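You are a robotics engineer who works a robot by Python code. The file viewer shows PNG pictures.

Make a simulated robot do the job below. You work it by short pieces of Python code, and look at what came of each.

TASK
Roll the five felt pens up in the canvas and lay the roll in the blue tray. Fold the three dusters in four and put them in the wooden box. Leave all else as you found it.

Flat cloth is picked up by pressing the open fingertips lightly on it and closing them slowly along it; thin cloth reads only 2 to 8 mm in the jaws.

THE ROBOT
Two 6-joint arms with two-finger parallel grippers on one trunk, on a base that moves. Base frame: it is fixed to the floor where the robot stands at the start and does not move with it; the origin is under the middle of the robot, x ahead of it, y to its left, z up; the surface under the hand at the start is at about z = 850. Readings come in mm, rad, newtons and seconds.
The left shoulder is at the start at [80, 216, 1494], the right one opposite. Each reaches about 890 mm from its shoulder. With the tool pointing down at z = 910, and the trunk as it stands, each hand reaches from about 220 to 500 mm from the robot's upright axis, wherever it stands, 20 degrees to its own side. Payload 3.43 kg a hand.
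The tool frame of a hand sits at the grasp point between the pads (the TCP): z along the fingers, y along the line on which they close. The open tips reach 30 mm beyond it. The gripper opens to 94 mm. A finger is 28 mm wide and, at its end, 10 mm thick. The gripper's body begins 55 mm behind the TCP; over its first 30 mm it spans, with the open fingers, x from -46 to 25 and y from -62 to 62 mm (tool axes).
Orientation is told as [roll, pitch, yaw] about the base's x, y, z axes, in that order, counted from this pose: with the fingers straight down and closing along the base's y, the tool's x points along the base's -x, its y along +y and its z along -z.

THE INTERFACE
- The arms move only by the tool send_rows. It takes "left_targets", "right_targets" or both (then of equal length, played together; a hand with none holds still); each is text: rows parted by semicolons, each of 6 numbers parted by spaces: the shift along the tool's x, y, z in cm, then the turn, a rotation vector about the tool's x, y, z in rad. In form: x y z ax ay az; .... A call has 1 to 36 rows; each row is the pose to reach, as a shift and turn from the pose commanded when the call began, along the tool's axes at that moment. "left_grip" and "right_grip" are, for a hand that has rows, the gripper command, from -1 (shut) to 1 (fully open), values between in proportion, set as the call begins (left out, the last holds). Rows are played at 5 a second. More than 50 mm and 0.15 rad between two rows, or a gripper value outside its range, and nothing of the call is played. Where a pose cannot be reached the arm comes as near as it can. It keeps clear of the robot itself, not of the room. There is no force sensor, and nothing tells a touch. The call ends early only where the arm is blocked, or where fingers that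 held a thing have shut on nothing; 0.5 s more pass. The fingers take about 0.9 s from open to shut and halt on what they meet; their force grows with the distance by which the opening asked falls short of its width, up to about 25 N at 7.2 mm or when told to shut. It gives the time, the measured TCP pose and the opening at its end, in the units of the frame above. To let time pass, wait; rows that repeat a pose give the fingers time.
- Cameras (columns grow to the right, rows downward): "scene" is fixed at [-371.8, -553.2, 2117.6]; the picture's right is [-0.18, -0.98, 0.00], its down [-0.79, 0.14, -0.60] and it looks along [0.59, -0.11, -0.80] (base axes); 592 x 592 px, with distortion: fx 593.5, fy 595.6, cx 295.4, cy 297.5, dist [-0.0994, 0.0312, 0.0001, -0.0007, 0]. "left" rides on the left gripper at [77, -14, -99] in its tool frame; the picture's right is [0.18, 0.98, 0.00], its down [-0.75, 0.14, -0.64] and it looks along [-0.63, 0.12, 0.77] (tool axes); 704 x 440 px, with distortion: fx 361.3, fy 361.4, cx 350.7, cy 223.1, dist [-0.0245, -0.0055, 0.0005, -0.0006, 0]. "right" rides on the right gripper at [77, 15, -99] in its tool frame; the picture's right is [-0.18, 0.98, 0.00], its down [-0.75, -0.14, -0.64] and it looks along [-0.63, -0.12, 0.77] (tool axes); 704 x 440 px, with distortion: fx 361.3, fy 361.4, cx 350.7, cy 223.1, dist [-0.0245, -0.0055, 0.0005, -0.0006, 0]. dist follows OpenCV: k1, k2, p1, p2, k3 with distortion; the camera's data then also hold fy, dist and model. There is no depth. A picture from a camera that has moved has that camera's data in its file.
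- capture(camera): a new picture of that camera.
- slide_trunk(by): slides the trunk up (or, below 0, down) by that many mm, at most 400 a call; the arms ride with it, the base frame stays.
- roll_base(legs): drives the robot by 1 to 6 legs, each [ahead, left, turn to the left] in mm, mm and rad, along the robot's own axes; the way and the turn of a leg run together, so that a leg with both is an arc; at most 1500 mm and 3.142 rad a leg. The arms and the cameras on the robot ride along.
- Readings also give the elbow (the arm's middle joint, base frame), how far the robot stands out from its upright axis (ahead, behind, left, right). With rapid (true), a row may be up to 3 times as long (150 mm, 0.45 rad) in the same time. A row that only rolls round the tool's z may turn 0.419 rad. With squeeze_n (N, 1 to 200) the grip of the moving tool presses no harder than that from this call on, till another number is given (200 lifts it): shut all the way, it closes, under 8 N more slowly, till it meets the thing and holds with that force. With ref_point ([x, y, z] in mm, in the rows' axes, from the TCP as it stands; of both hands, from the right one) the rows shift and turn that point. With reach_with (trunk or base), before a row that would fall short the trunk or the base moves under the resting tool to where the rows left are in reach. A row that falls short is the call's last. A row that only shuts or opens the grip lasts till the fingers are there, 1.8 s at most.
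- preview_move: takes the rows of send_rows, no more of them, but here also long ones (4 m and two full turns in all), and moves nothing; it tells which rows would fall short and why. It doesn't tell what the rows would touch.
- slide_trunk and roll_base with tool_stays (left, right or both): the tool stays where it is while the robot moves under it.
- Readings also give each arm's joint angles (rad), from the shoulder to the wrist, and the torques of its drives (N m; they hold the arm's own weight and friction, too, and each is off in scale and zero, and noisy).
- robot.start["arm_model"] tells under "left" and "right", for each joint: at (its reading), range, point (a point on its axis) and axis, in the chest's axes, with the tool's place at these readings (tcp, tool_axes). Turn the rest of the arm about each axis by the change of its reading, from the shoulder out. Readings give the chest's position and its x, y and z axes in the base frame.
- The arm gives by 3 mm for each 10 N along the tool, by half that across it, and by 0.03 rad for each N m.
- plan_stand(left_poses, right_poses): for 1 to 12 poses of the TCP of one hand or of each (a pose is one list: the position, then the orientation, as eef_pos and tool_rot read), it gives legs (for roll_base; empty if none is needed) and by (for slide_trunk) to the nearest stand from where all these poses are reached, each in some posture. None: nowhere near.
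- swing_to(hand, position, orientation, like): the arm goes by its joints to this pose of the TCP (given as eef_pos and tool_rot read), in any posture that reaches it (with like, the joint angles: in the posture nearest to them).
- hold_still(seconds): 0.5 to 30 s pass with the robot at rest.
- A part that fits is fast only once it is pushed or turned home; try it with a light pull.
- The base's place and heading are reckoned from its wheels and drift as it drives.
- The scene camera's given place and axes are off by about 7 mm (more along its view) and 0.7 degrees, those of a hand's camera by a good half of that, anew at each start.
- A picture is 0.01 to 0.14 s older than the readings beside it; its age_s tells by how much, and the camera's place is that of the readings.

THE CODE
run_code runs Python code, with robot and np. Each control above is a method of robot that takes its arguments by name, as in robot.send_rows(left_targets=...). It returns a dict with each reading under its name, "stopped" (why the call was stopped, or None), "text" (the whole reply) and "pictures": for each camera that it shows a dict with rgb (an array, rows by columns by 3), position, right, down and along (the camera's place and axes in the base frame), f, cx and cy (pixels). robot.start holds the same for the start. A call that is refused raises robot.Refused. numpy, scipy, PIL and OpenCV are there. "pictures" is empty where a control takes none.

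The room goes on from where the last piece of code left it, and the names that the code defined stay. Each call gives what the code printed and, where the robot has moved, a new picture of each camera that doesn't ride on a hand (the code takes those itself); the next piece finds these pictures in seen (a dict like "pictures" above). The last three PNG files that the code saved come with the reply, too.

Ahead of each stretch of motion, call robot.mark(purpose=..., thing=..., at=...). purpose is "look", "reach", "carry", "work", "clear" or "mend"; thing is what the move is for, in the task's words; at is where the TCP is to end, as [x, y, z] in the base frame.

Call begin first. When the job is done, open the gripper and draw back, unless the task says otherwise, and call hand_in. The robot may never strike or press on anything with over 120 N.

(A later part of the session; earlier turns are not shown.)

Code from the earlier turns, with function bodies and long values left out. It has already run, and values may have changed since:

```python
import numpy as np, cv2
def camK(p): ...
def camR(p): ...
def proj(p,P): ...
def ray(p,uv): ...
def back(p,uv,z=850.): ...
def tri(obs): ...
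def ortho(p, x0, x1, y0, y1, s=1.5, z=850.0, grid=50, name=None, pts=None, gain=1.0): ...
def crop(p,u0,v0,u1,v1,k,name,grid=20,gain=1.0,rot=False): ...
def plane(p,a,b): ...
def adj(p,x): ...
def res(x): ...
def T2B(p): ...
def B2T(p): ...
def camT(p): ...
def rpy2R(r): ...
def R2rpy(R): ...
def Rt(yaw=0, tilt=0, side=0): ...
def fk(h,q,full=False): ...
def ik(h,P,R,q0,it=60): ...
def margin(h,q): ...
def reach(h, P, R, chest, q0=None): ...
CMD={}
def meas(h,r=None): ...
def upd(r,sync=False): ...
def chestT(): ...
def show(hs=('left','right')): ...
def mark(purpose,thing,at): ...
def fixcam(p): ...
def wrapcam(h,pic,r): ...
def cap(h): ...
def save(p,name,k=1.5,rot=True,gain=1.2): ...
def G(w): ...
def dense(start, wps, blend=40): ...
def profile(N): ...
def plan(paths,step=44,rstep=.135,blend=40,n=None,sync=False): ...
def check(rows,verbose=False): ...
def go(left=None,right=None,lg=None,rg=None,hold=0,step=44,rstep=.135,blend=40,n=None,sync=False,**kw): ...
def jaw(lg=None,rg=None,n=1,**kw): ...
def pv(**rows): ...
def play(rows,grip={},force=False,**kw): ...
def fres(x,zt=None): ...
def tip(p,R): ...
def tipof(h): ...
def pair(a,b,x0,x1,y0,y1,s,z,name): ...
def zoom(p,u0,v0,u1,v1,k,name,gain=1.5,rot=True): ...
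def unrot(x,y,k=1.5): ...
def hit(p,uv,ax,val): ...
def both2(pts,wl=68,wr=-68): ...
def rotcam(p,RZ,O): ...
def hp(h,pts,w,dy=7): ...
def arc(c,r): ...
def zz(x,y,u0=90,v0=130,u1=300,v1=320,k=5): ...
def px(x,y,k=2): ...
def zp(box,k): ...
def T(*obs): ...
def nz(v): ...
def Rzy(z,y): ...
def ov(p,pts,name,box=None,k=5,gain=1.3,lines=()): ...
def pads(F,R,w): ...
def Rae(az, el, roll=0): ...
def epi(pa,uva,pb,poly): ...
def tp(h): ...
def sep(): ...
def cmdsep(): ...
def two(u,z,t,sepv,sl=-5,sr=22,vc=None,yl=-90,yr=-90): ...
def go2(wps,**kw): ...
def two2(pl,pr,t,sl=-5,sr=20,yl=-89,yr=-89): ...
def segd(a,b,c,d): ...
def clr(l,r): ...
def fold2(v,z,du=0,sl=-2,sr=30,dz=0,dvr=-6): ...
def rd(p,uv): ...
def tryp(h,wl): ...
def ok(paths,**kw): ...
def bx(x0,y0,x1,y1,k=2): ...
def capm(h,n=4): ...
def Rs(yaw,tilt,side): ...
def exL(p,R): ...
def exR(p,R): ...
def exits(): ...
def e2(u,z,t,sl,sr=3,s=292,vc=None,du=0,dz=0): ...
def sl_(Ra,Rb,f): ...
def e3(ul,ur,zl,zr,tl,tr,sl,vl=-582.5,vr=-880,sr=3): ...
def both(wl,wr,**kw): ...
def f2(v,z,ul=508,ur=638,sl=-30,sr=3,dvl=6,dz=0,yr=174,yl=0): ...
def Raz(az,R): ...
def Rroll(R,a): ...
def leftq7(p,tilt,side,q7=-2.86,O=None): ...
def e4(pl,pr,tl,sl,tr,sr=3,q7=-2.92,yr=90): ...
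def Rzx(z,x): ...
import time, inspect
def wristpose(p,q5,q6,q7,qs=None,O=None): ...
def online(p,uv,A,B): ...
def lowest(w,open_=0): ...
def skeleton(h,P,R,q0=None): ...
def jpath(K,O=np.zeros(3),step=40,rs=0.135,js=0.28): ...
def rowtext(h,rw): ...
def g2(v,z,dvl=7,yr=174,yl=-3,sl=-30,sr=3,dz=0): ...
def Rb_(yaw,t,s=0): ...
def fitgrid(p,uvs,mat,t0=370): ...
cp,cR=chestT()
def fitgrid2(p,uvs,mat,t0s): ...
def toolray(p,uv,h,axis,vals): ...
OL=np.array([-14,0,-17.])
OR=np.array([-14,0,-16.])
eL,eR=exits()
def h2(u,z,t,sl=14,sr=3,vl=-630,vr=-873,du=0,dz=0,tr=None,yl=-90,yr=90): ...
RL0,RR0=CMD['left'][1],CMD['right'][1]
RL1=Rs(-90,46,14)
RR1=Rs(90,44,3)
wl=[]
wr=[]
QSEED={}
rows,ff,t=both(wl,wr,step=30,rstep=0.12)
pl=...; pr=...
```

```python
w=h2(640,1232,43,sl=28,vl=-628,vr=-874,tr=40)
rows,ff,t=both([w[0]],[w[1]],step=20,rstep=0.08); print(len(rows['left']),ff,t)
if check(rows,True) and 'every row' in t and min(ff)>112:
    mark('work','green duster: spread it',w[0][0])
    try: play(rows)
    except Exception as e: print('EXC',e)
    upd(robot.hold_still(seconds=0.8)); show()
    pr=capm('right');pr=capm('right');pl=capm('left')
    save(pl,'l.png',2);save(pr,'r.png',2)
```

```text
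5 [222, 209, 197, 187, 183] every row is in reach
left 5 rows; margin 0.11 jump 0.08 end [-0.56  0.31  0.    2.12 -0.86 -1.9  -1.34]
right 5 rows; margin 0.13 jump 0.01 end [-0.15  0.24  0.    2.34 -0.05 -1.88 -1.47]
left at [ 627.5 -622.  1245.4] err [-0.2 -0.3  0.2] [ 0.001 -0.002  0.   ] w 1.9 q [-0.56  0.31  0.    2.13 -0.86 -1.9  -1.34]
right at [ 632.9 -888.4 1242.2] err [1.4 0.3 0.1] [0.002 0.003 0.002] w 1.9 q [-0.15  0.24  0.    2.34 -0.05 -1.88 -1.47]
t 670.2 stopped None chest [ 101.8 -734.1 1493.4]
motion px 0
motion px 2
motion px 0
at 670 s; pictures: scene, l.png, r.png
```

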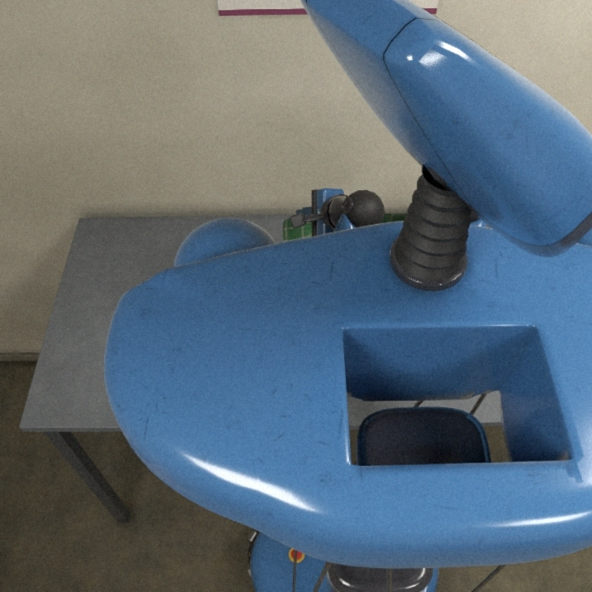

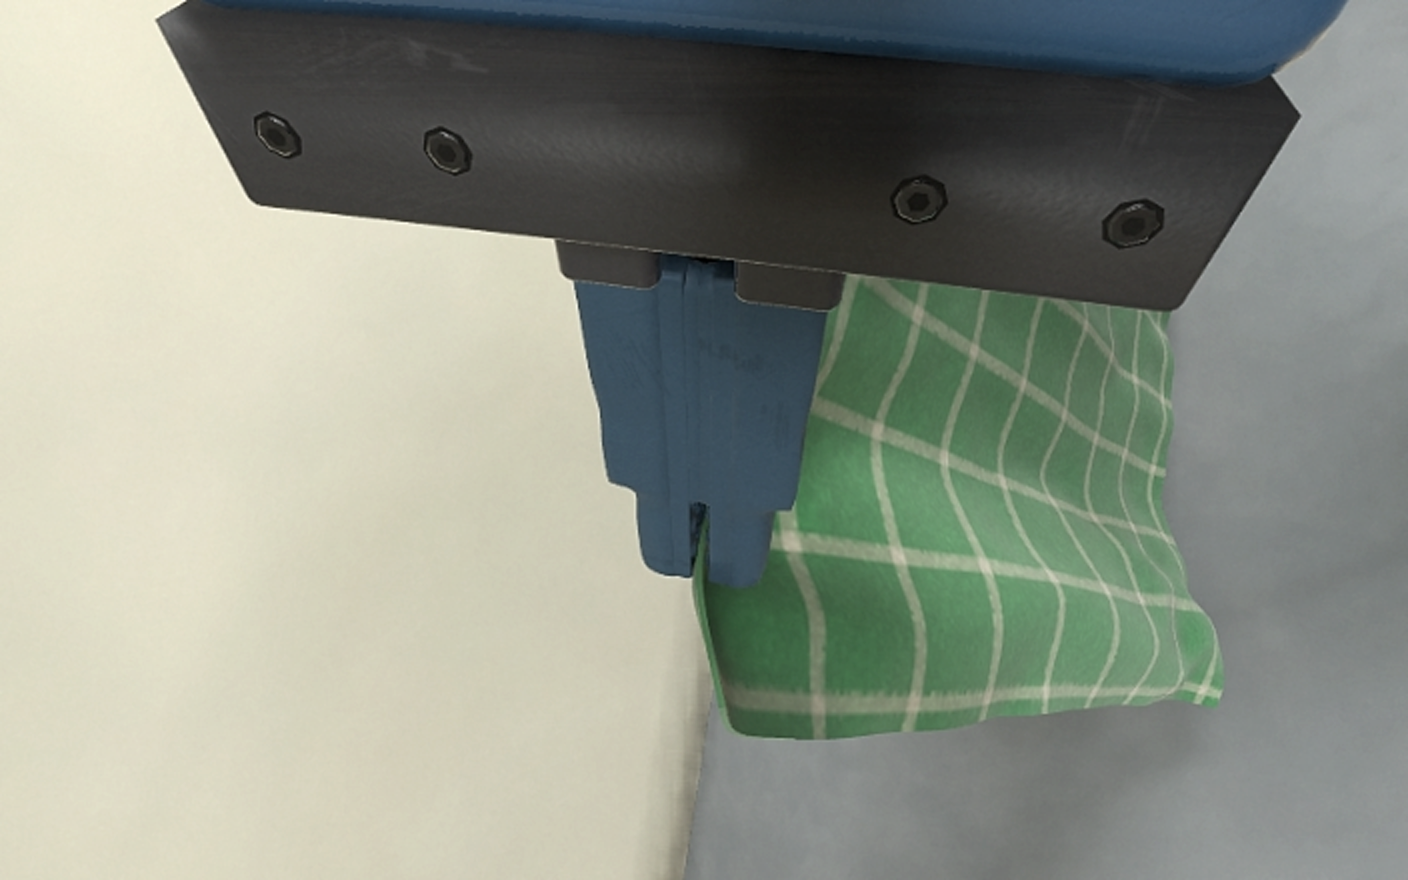

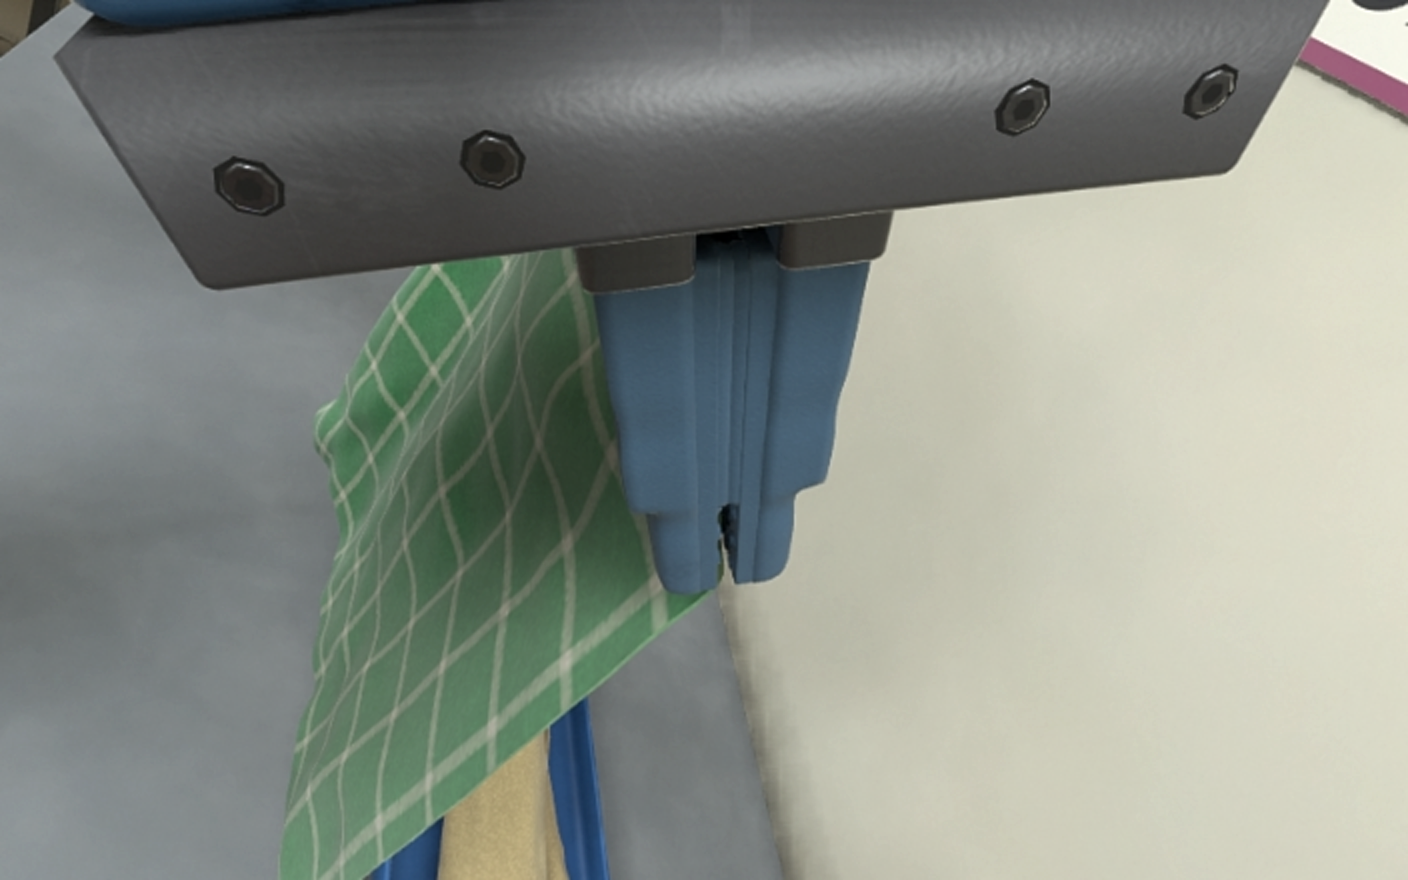

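```python
print(T((pl,px(1218,707)),(pr,px(316,412))))
for p,pts in [(pl,[(1218,707),(1220,670),(1195,605),(1165,520),(1167,440),(1168,320)]),(pr,[(316,412),(316,445),(333,490),(340,545),(318,640),(295,740),(280,860)])]:
    print([back(p,px(*q),900).round() for q in pts])
W=[h2(655,1196,40,sl=31,vl=-628,vr=-874,tr=38),h2(600,1150,35,sl=31,vl=-628,vr=-874),h2(505,1065,24,sl=30,vl=-628,vr=-874),h2(410,972,8,sl=28,vl=-628,vr=-874)]
rows,ff,t=both([w[0] for w in W],[w[1] for w in W],step=30,blend=20); print(len(rows['left']),ff,t); check(rows,True)
```

```text
(array([ 631.4, -575.9,  895.6]), array([1., 1.]))
[array([ 629., -576.,  900.]), array([ 629., -594.,  900.]), array([ 641., -623.,  900.]), array([ 656., -666.,  900.]), array([ 657., -709.,  900.]), array([ 659., -779.,  900.])]
[array([ 632., -580.,  900.]), array([ 637., -609.,  900.]), array([ 653., -642.,  900.]), array([ 663., -682.,  900.]), array([ 661., -747.,  900.]), array([ 658., -804.,  900.]), array([ 661., -859.,  900.])]
14 [179, 173, 173, 173, 173, 174, 175, 175, 176, 178, 179, 181, 182, 182] left hand would fall short: row 11, 12, 13, 14 (row 11: joint 5 at its end (1 is at the shoulder); short by 9.0 mm and 0.017 rad; no clear posture reaches the last pose from here; it does with the base -71.0 mm ahead and 71.0 to the left; it does with the tool turned by [0.157, -0.192, -0.052] rad about the base axes; with reach_with the robot looks for a place from which the rows are in reach)
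UNREACHABLE left 9 [ 470. -622. 1054.] [-0.73 -0.09  0.    2.08 -0.66 -2.01 -1.04] 3.1
left 14 rows; margin 0.0 jump 0.07 end [-0.73 -0.09  0.    2.08 -0.66 -2.01 -1.04]
right 14 rows; margin 0.16 jump 0.08 end [-0.24 -0.42  0.    2.23  0.02 -1.67 -1.32]
at 670 s; pictures: scene
```

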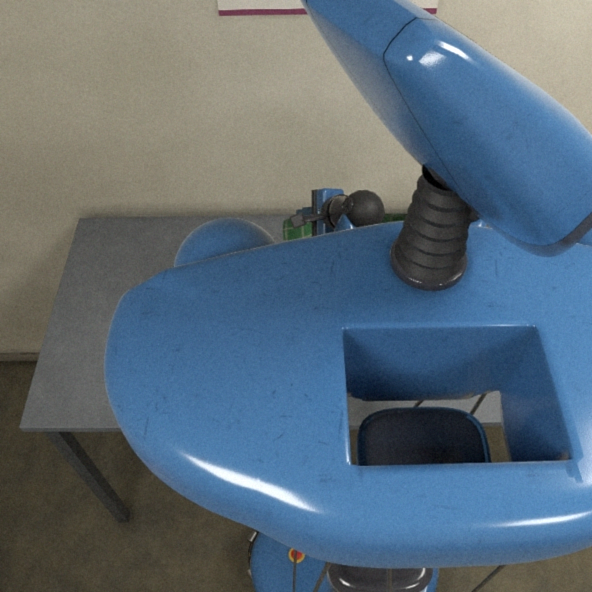

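```python
def h3(u,z,t,sl=28,az=-12,sr=3,vl=-628,vr=-874,du=0,dz=0,tr=None,azr=0):
    return exL([u+du,vl,z+dz],Raz(az,Rs(-90,t,sl))),exR([u,vr,z],Raz(azr,Rs(90,t if tr is None else tr,sr)))
W=[h3(668,1200,41,sl=30,az=-14,tr=38),h3(640,1172,39,sl=30,az=-14,tr=37),h3(520,1112,33,sl=29,az=-10),h3(468,1045,24,sl=27,az=-6,tr=20),h3(418,975,13,sl=25,az=-4,tr=8)]
rows,ff,t=both([w[0] for w in W],[w[1] for w in W],step=28,blend=16); print(len(rows['left']),ff,t); check(rows,True)
```

```text
15 [191, 208, 209, 207, 205, 203, 201, 199, 198, 197, 196, 196, 196, 197, 197] every row is in reach
left 15 rows; margin 0.1 jump 0.11 end [-0.79 -0.25  0.    2.06 -0.5  -1.91 -0.95]
right 15 rows; margin 0.11 jump 0.08 end [-0.23 -0.39  0.    2.23  0.02 -1.68 -1.33]
at 670 s; pictures: scene
```

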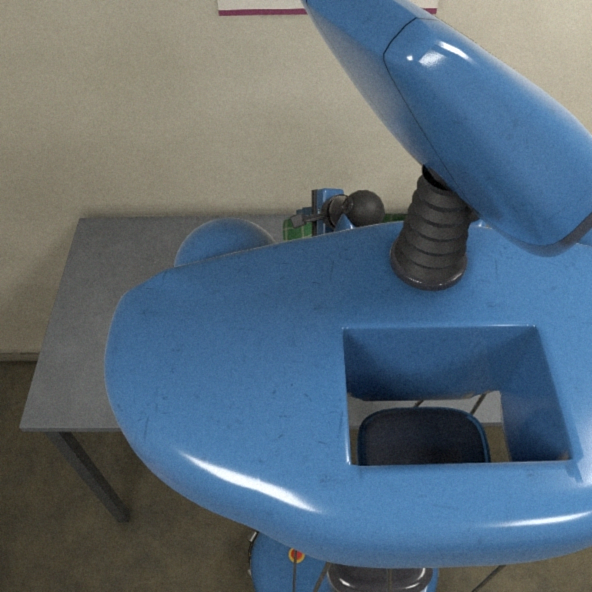

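```python
mark('work','green duster: lay it out flat',W[0][0][0])
try: go(left=[W[0][0]],right=[W[0][1]],step=16,rstep=0.07,sync=True)
except Exception as e: print('EXC',e)
time.sleep(0.8)
pr=capm('right');pr=capm('right');pl=capm('left')
save(pl,'l.png',2);save(pr,'r.png',2)
```

```text
motion px 546
motion px 41599
motion px 0
at 675 s; pictures: scene, l.png, r.png
```

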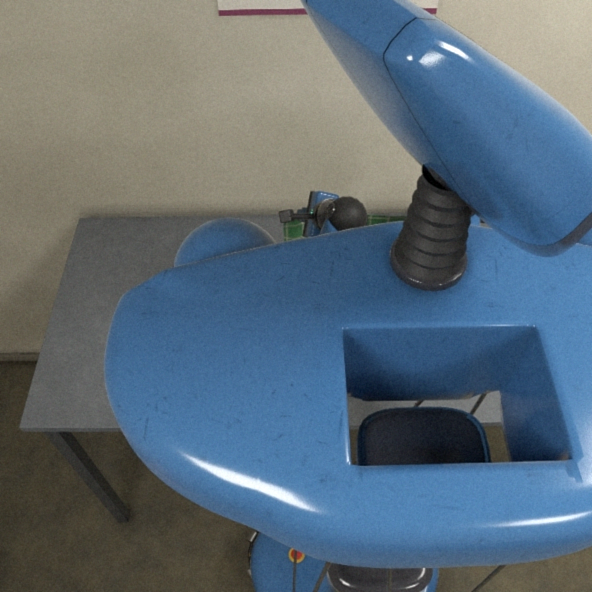

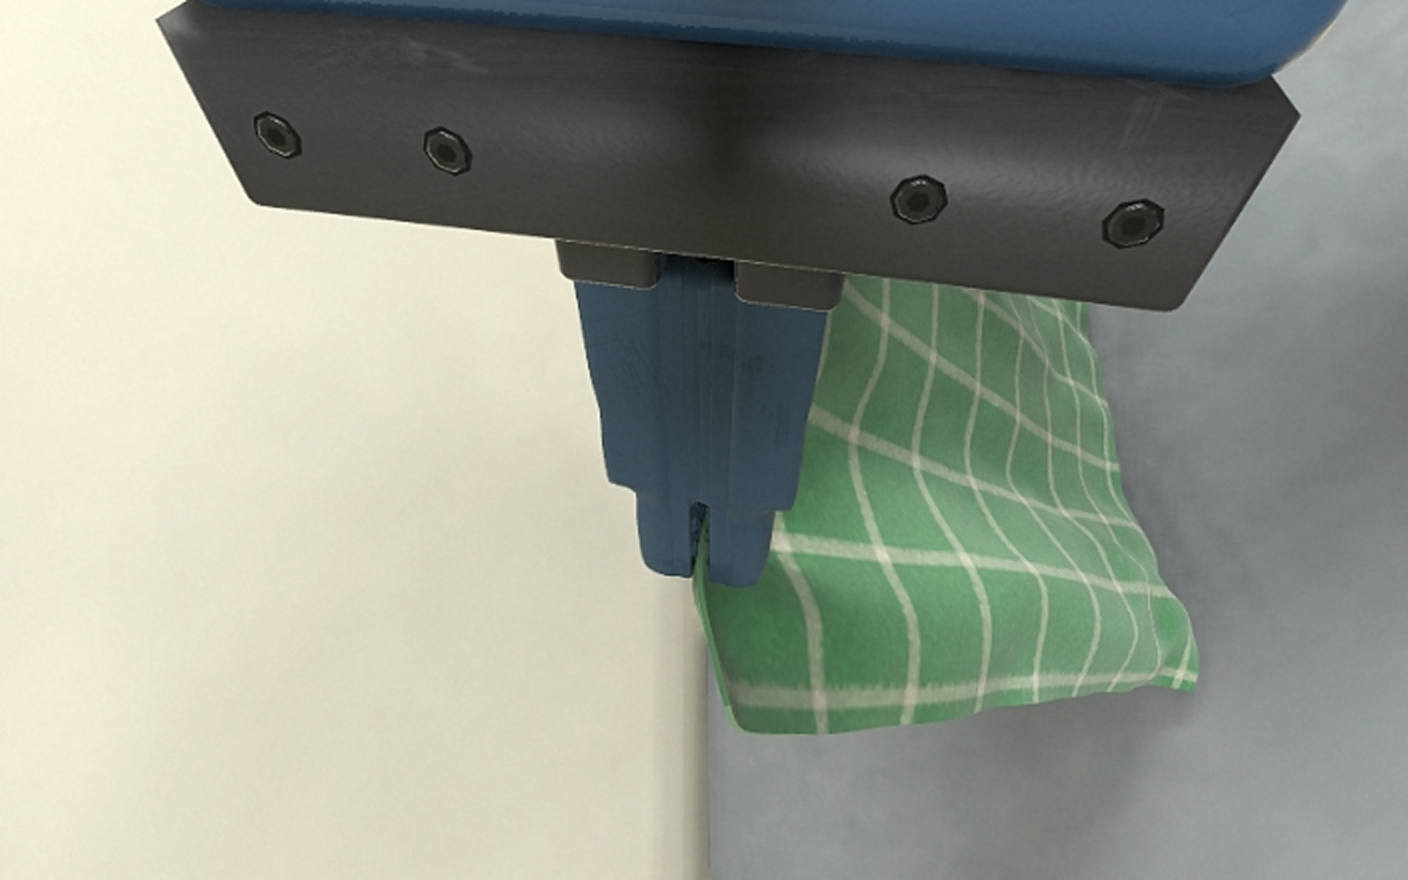

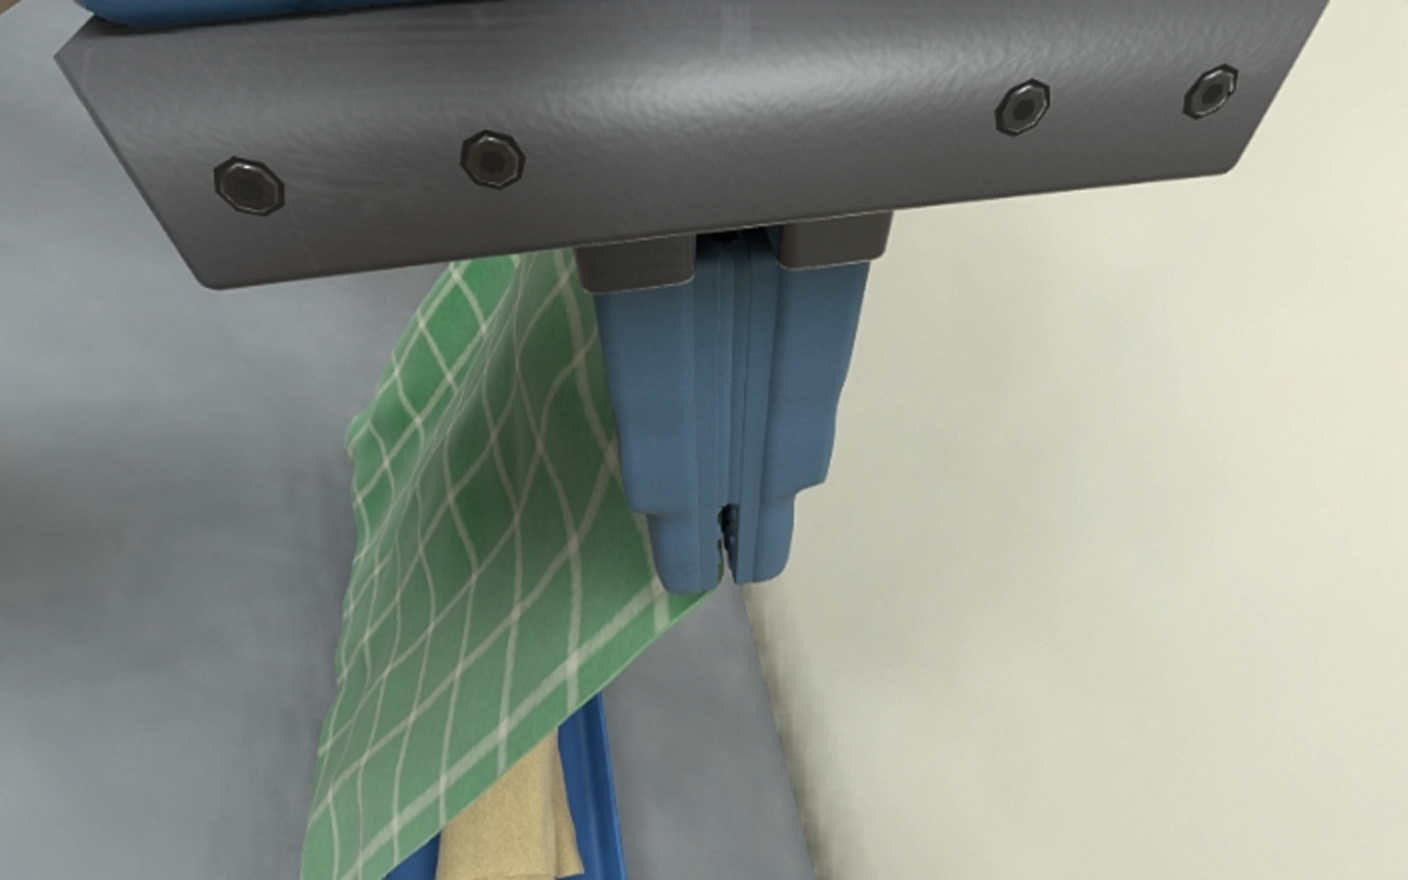

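```python
pr=capm('right',6);pl=capm('left',6)
zoom(pl,*bx(1060,520,1260,740),9,'z1.png',1.3); zoom(pr,*bx(320,360,460,560),9,'z2.png',1.4)
print(T((pl,px(1195,691)),(pr,px(352,418))))
for p,pts in [(pl,[(1195,691),(1195,645),(1172,595),(1135,520),(1115,450),(1088,320)]),(pr,[(352,418),(346,440),(355,490),(355,560),(338,660),(318,760),(302,860)])]:
    print([back(p,px(*q),866).round() for q in pts])
```

```text
motion px 116182
motion px 0
(array([ 670.2, -572.5,  865.8]), array([0.8, 0.8]))
[array([ 669., -573.,  866.]), array([ 665., -594.,  866.]), array([ 671., -620.,  866.]), array([ 681., -661.,  866.]), array([ 684., -701.,  866.]), array([ 684., -784.,  866.])]
[array([ 671., -573.,  866.]), array([ 670., -595.,  866.]), array([ 682., -636.,  866.]), array([ 689., -689.,  866.]), array([ 688., -757.,  866.]), array([ 686., -812.,  866.]), array([ 686., -858.,  866.])]
at 675 s; pictures: z1.png, z2.png
```

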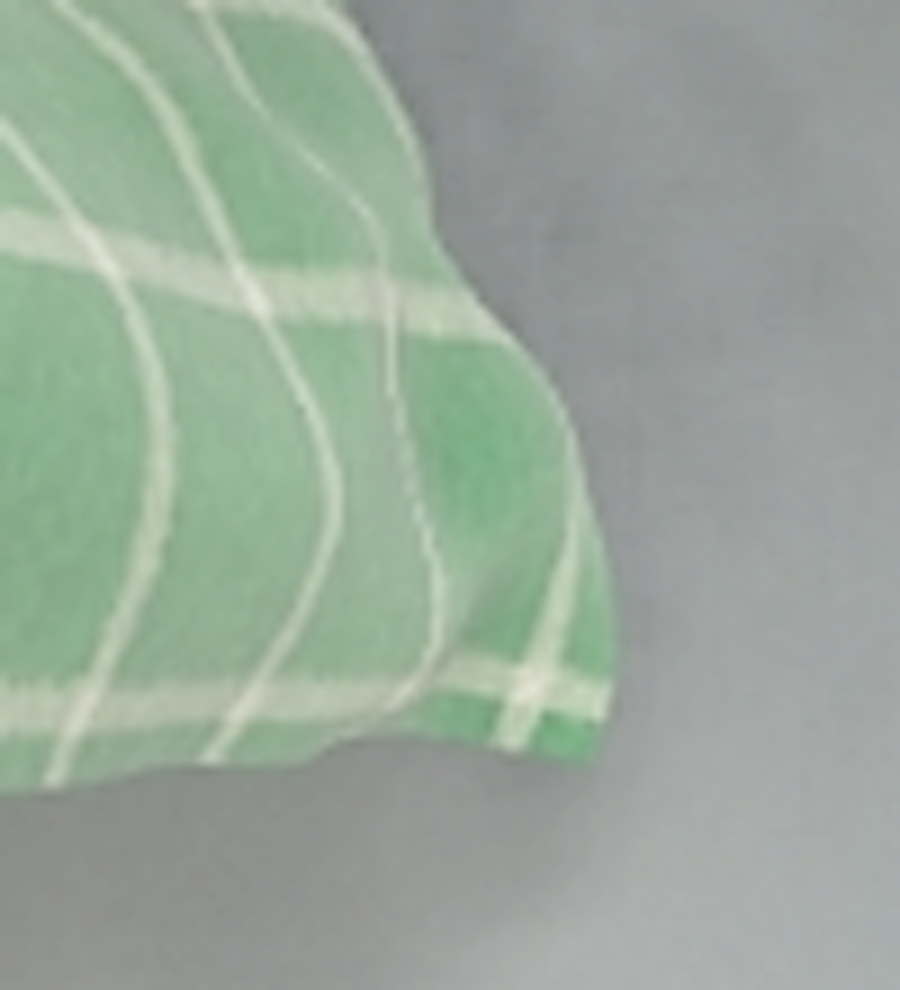

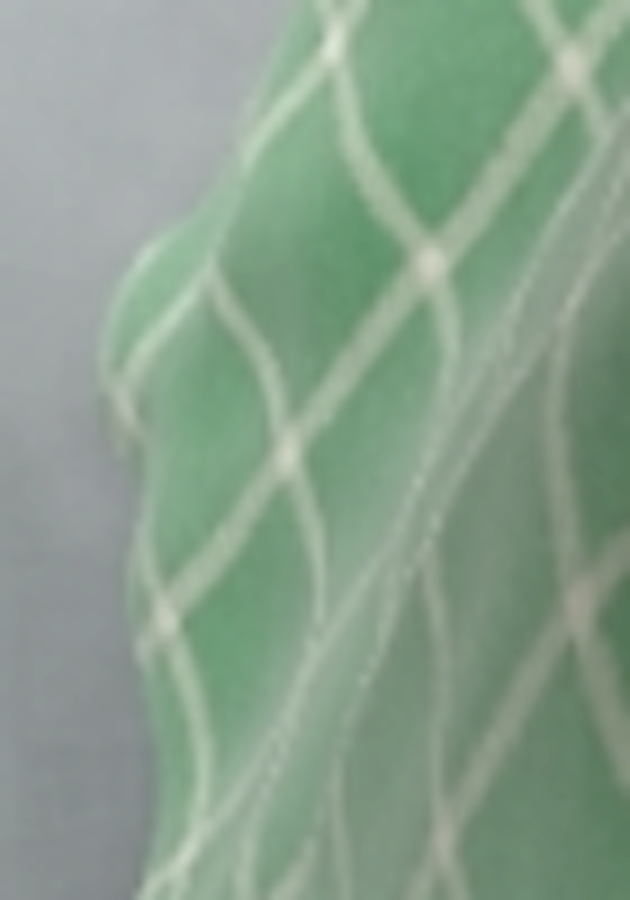

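```python
W=[h3(622,1176,39,sl=30,az=-14,tr=37),h3(520,1112,33,sl=29,az=-10),h3(468,1045,24,sl=27,az=-6,tr=20),h3(418,975,13,sl=25,az=-4,tr=8)]
rows,ff,t=both([w[0] for w in W],[w[1] for w in W],step=32,blend=16); print(len(rows['left']),ff,t)
if check(rows,True) and 'every row' in t:
    mark('work','green duster: lay it out flat',W[-1][0][0])
    try: play(rows)
    except Exception as e: print('EXC',e)
    show()
    pl=capm('left');pl=capm('left'); pr=capm('right')
    save(pl,'l.png',2)
    ortho(pl,380,740,-960,-520,2.0,851,name='o.png',gain=1.2);ortho(pr,380,740,-960,-520,2.0,851,name='o2.png',gain=1.2)
```

```text
12 [210, 209, 206, 203, 201, 199, 197, 196, 196, 196, 197, 197] every row is in reach
left 12 rows; margin 0.09 jump 0.07 end [-0.79 -0.25  0.    2.06 -0.5  -1.91 -0.95]
right 12 rows; margin 0.11 jump 0.09 end [-0.23 -0.4   0.    2.23  0.02 -1.68 -1.33]
left at [ 413.8 -620.9  992.4] err [-0.7 -0.4  0.2] [-0.002 -0.002 -0.001] w 1.9 q [-0.79 -0.25  0.    2.06 -0.5  -1.91 -0.95]
right at [ 415.4 -887.9  988.9] err [-0.8  0.8  0.8] [ 0.     0.007 -0.004] w 1.9 q [-0.24 -0.39  0.    2.23  0.02 -1.7  -1.32]
t 677.6 stopped None chest [ 101.4 -734.  1493.4]
motion px 202606
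motion px 48046
motion px 169742
at 678 s; pictures: scene, l.png, o.png, o2.png
```

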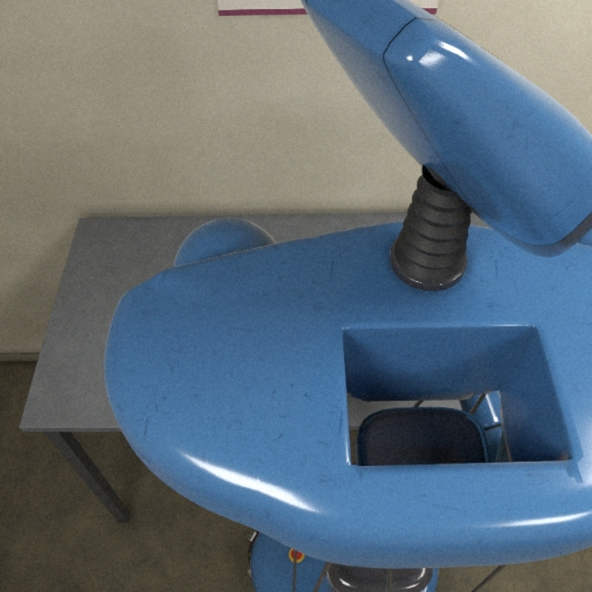

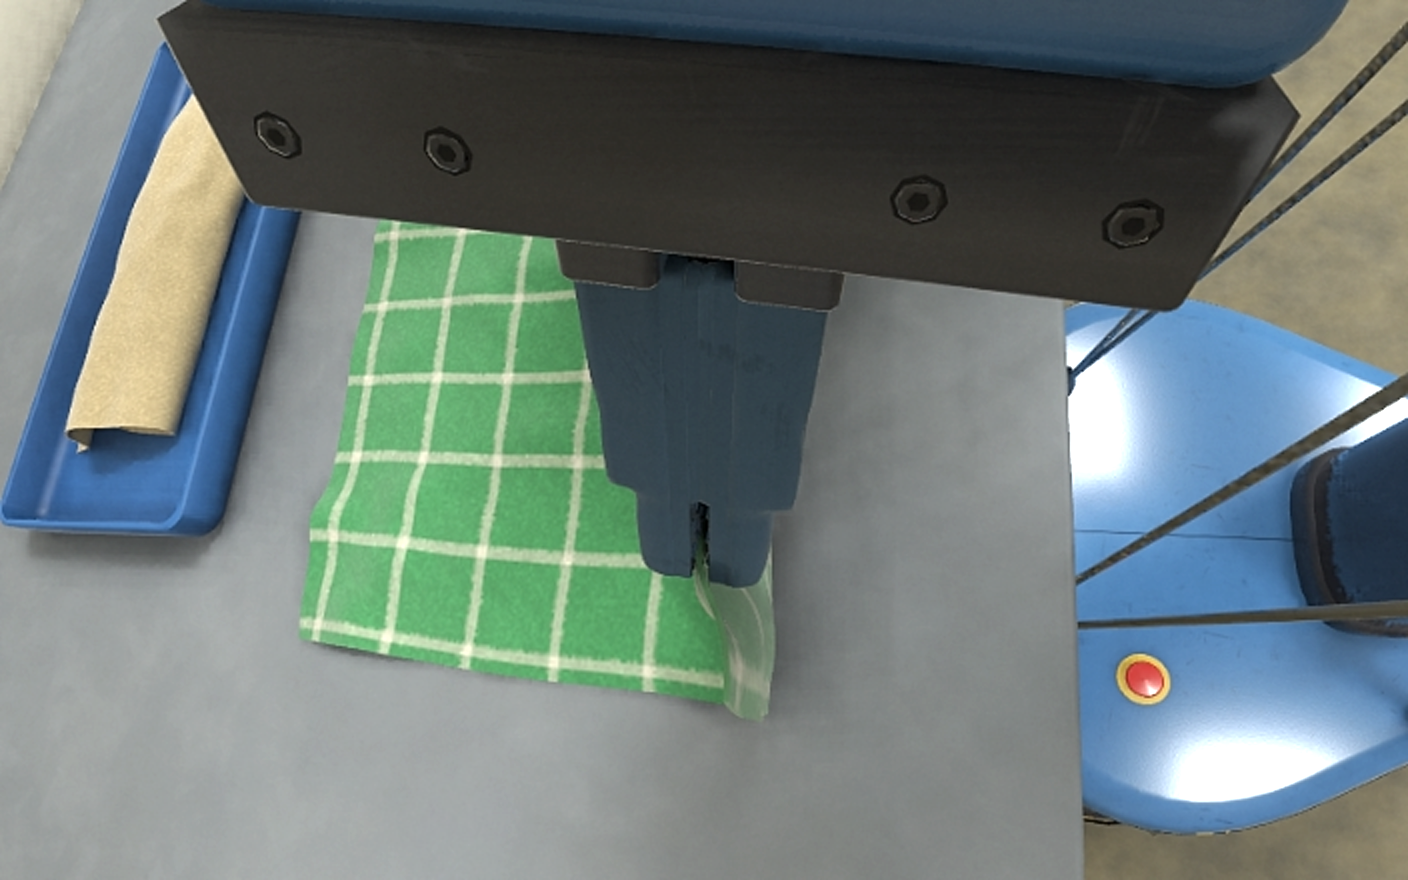

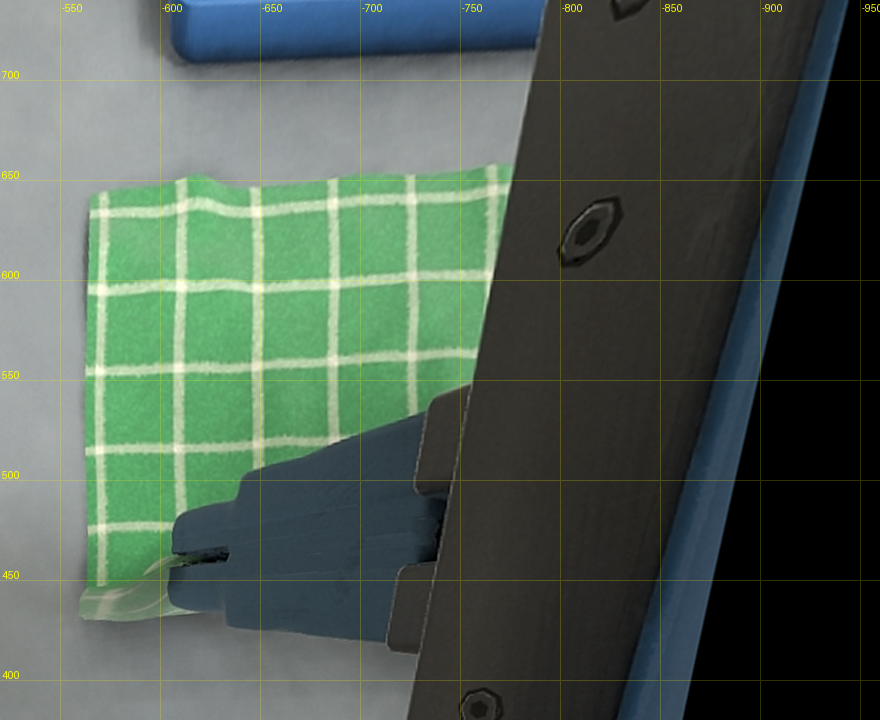

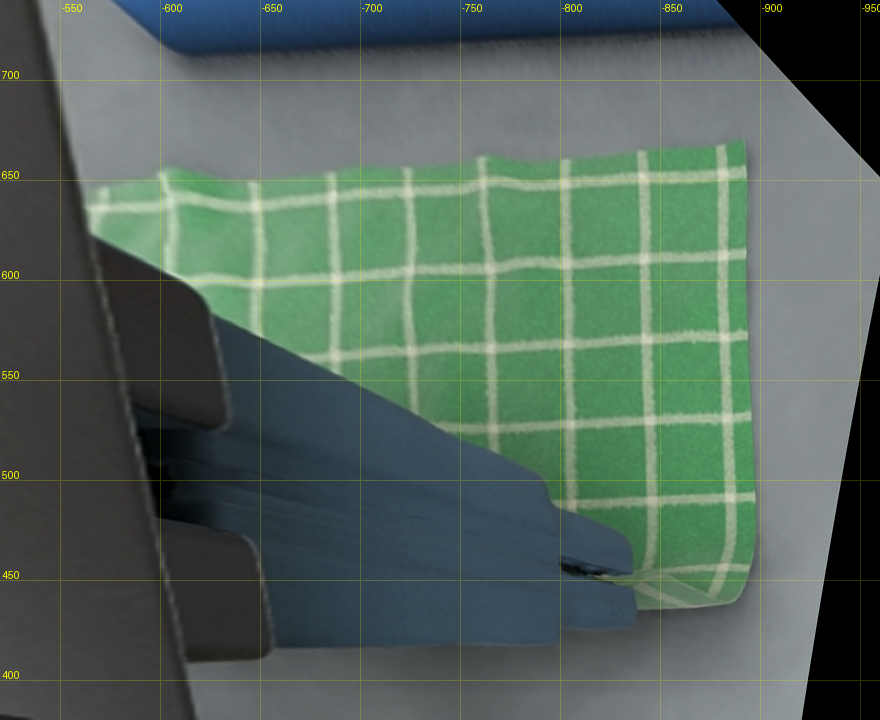

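```python
def h4(ul,ur,zl,zr,tl,tr,sl=25,az=0,vl=-624,vr=-870,sr=3,azr=2):
    return exL([ul,vl,zl],Raz(az,Rs(-90,tl,sl))),exR([ur,vr,zr],Raz(azr,Rs(90,tr,sr)))
W=[h4(472,482,983,983,10,5,vl=-627,vr=-873),h4(550,563,958,958,3,-2,vl=-625,vr=-870,az=2),h4(600,614,909,909,-6,-10,vl=-623,vr=-868,az=3)]
rows,ff,t=both([w[0] for w in W],[w[1] for w in W],step=30); print(len(rows['left']),ff,t); 
if check(rows,True) and 'every row' in t:
    mark('work','green duster: first fold',W[-1][0][0])
    try: play(rows)
    except Exception as e: print('EXC',e)
    show()
    pl=capm('left');pl=capm('left'); pr=capm('right')
    save(pl,'l.png',2)
    ortho(pl,430,700,-780,-520,3.0,853,name='o.png',gain=1.2);ortho(pr,430,700,-930,-700,3.0,853,name='o2.png',gain=1.3)
    print(pl['position'],pr['position'])
```

```text
9 [197, 196, 195, 194, 194, 193, 193, 193, 193] every row is in reach
left 9 rows; margin 0.07 jump 0.17 end [-0.4   0.37  0.    1.13 -0.36 -1.78 -1.18]
right 9 rows; margin 0.17 jump 0.18 end [-0.12  0.34  0.    1.21  0.07 -1.73 -1.48]
left at [ 601.3 -615.9  926.5] err [-0.1 -0.1 -0.1] [ 0.002 -0.005 -0.002] w 1.9 q [-0.4   0.37  0.    1.14 -0.36 -1.78 -1.18]
right at [ 616.5 -882.1  922.7] err [-0.3  0.5  0.7] [0.004 0.005 0.001] w 1.9 q [-0.12  0.34  0.    1.22  0.07 -1.73 -1.48]
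t 680.1 stopped None chest [ 101.9 -734.1 1493.4]
motion px 0
motion px 0
motion px 0
[ 597.30051586 -583.5219352  1052.02507518] [ 619.54784764 -964.74580164 1012.86542187]
at 680 s; pictures: scene, l.png, o.png, o2.png
```

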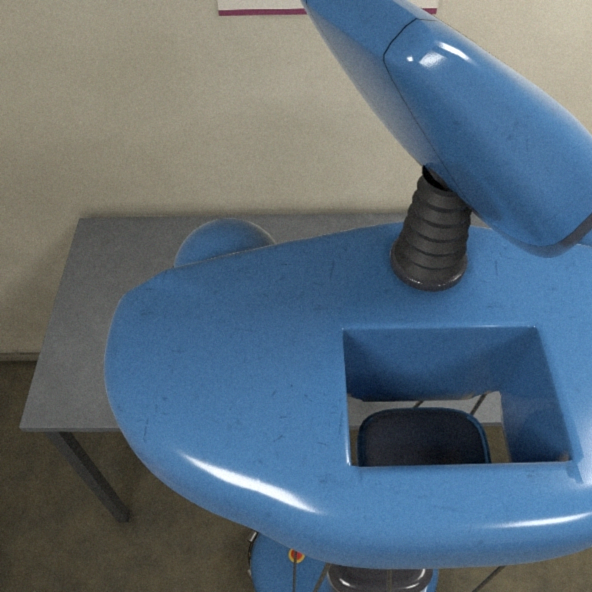

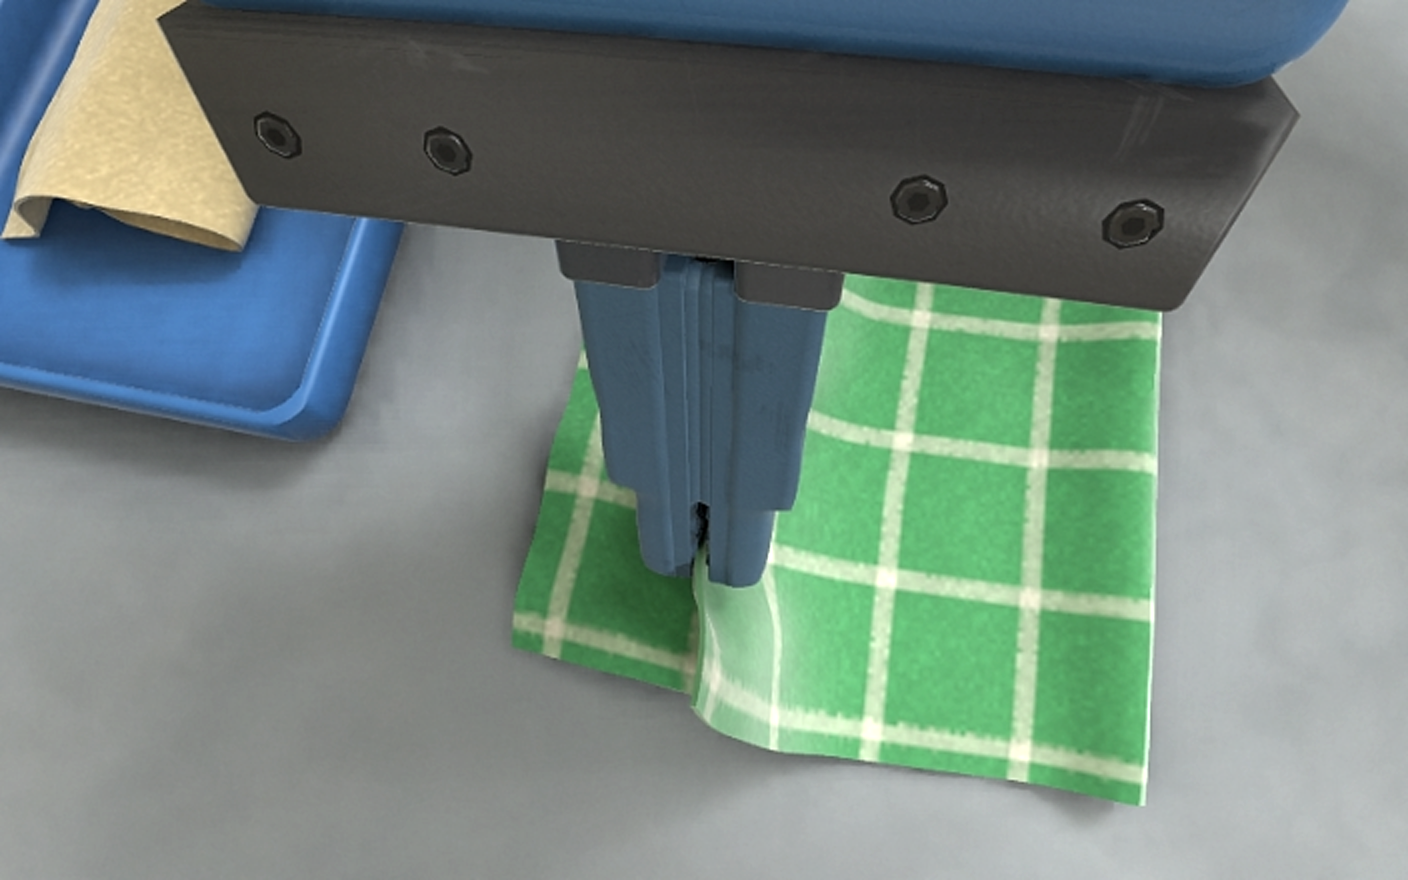

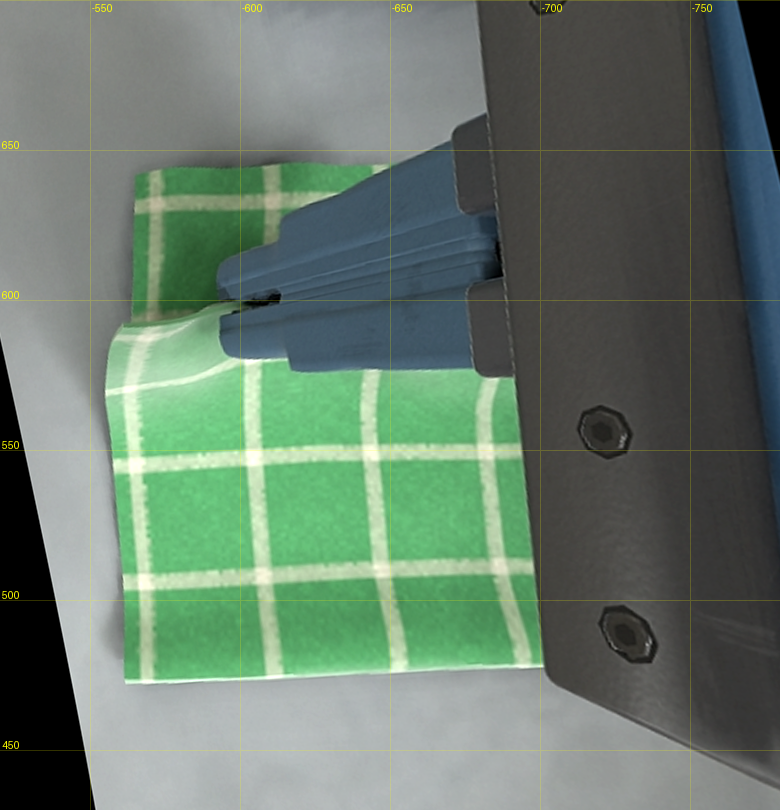

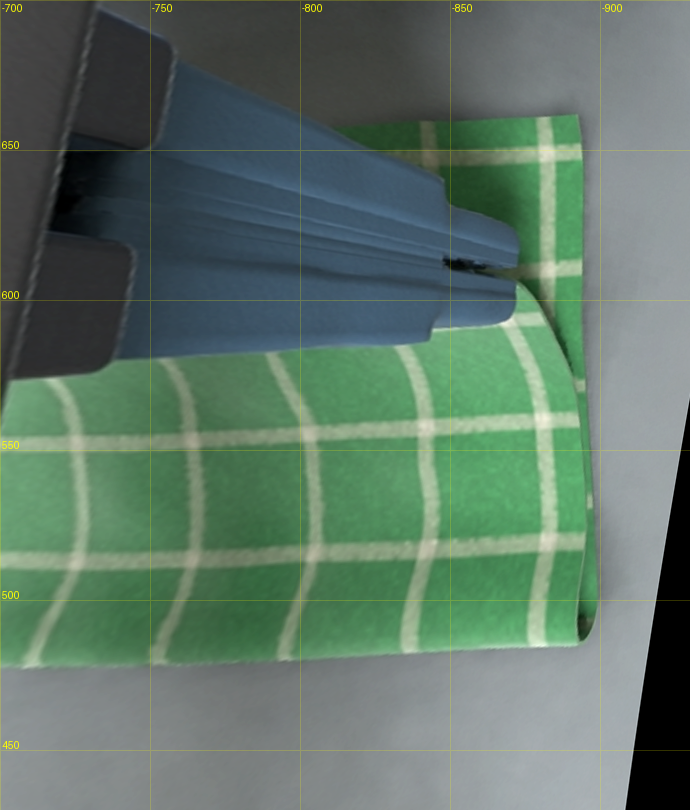

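```python
W=[h4(615,630,906,906,-8,-12,vl=-620,vr=-864,az=3)]
rows,ff,t=both([w[0] for w in W],[w[1] for w in W],step=12); print(len(rows['left']),t); 
if check(rows,True) and 'every row' in t:
    mark('work','green duster: first fold',W[-1][0][0])
    try: play(rows)
    except Exception as e: print('EXC',e)
    show()
    pl=capm('left');pl=capm('left'); pr=capm('right')
    ortho(pl,430,700,-780,-520,3.0,853,name='o.png',gain=1.2);ortho(pr,430,700,-930,-700,3.0,853,name='o2.png',gain=1.3)
```

```text
2 every row is in reach
left 2 rows; margin 0.25 jump 0.08 end [-0.37  0.45  0.    1.01 -0.35 -1.75 -1.19]
right 2 rows; margin 0.29 jump 0.09 end [-0.12  0.43  0.    1.07  0.07 -1.7  -1.47]
left at [ 617.8 -612.4  923.7] err [0.7 0.3 0.2] [ 0.001  0.001 -0.001] w 1.9 q [-0.37  0.44  0.    1.01 -0.35 -1.75 -1.2 ]
right at [ 633.9 -878.3  918.8] err [ 0.7  0.3 -0.2] [0.007 0.001 0.   ] w 1.9 q [-0.12  0.43  0.    1.07  0.08 -1.7  -1.48]
t 681.8 stopped None chest [ 102.4 -734.1 1493.4]
motion px 0
motion px 3
motion px 0
at 682 s; pictures: scene, o.png, o2.png
```

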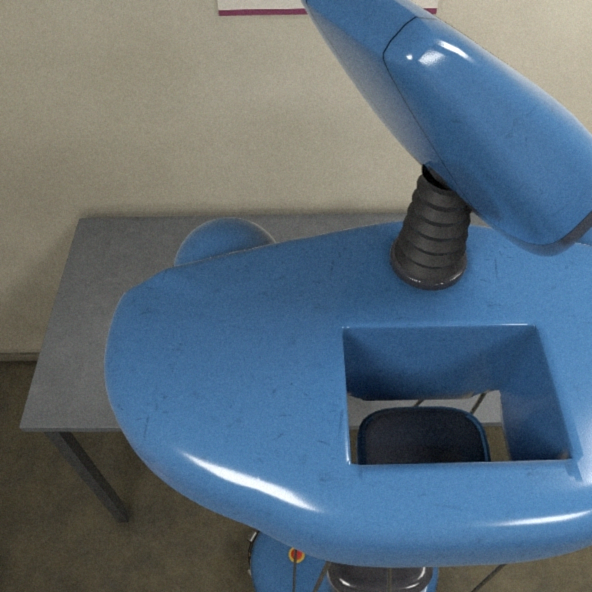

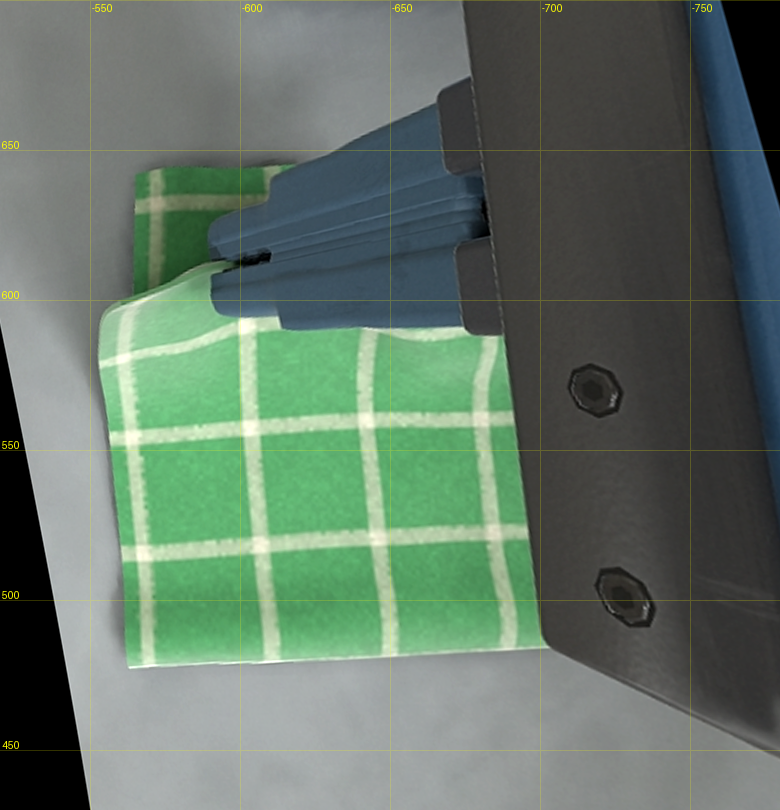

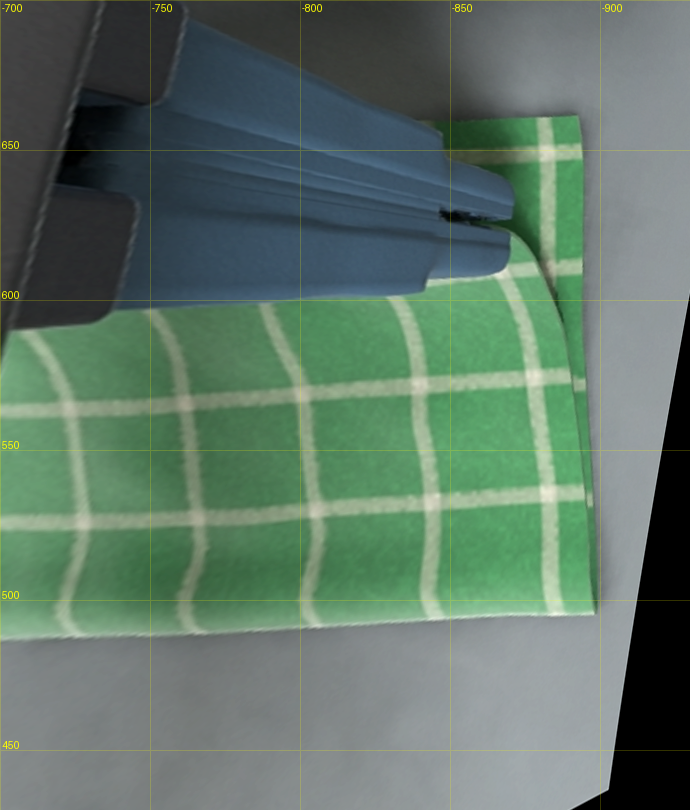

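```python
W=[h4(628,643,877,878,-10,-14,vl=-619,vr=-861,az=3)]
print([round(lowest(w,22),1) for w in W[0]])
mark('work','green duster: first fold',W[-1][0][0])
try:
    go(left=[W[0][0]],right=[W[0][1]],step=16)
    jaw(lg=22,rg=22,n=1)
    PL,RL_=CMD['left'];PR,RR_=CMD['right']
    wl=[(PL+[16,0,3],RL_),(PL+[30,0,18],RL_),(PL+[10,10,85],Rs(-80,0,12))]
    wr=[(PR+[16,0,3],RR_),(PR+[30,0,18],RR_),(PR+[14,0,80],Rs(105,-2,4))]
    mark('clear','green duster',wl[-1][0])
    go(left=wl,right=wr,step=24,blend=12,sync=True)
except Exception as e: print('EXC',e)
show()
pl=capm('left');pl=capm('left'); pr=capm('right')
save(pl,'l.png',2)
ortho(pl,440,700,-930,-520,2.5,853,name='o.png',gain=1.2);ortho(pr,440,700,-930,-520,2.5,853,name='o2.png',gain=1.3)
```

```text
[np.float64(858.2), np.float64(856.0)]
left at [ 640.2 -601.3  979.7] err [-0.5  0.3  0.3] [-0.003 -0.004 -0.001] w 21.9 q [-0.27  0.34  0.    1.4  -0.2  -1.78 -1.17]
right at [ 660.6 -875.2  970.7] err [-0.1  0.4 -0.2] [ 0.003  0.004 -0.004] w 21.9 q [-0.12  0.38  0.    1.32  0.08 -1.73 -1.7 ]
t 686.4 stopped None chest [ 101.8 -734.  1493.4]
motion px 0
motion px 0
motion px 0
at 686 s; pictures: scene, l.png, o.png, o2.png
```

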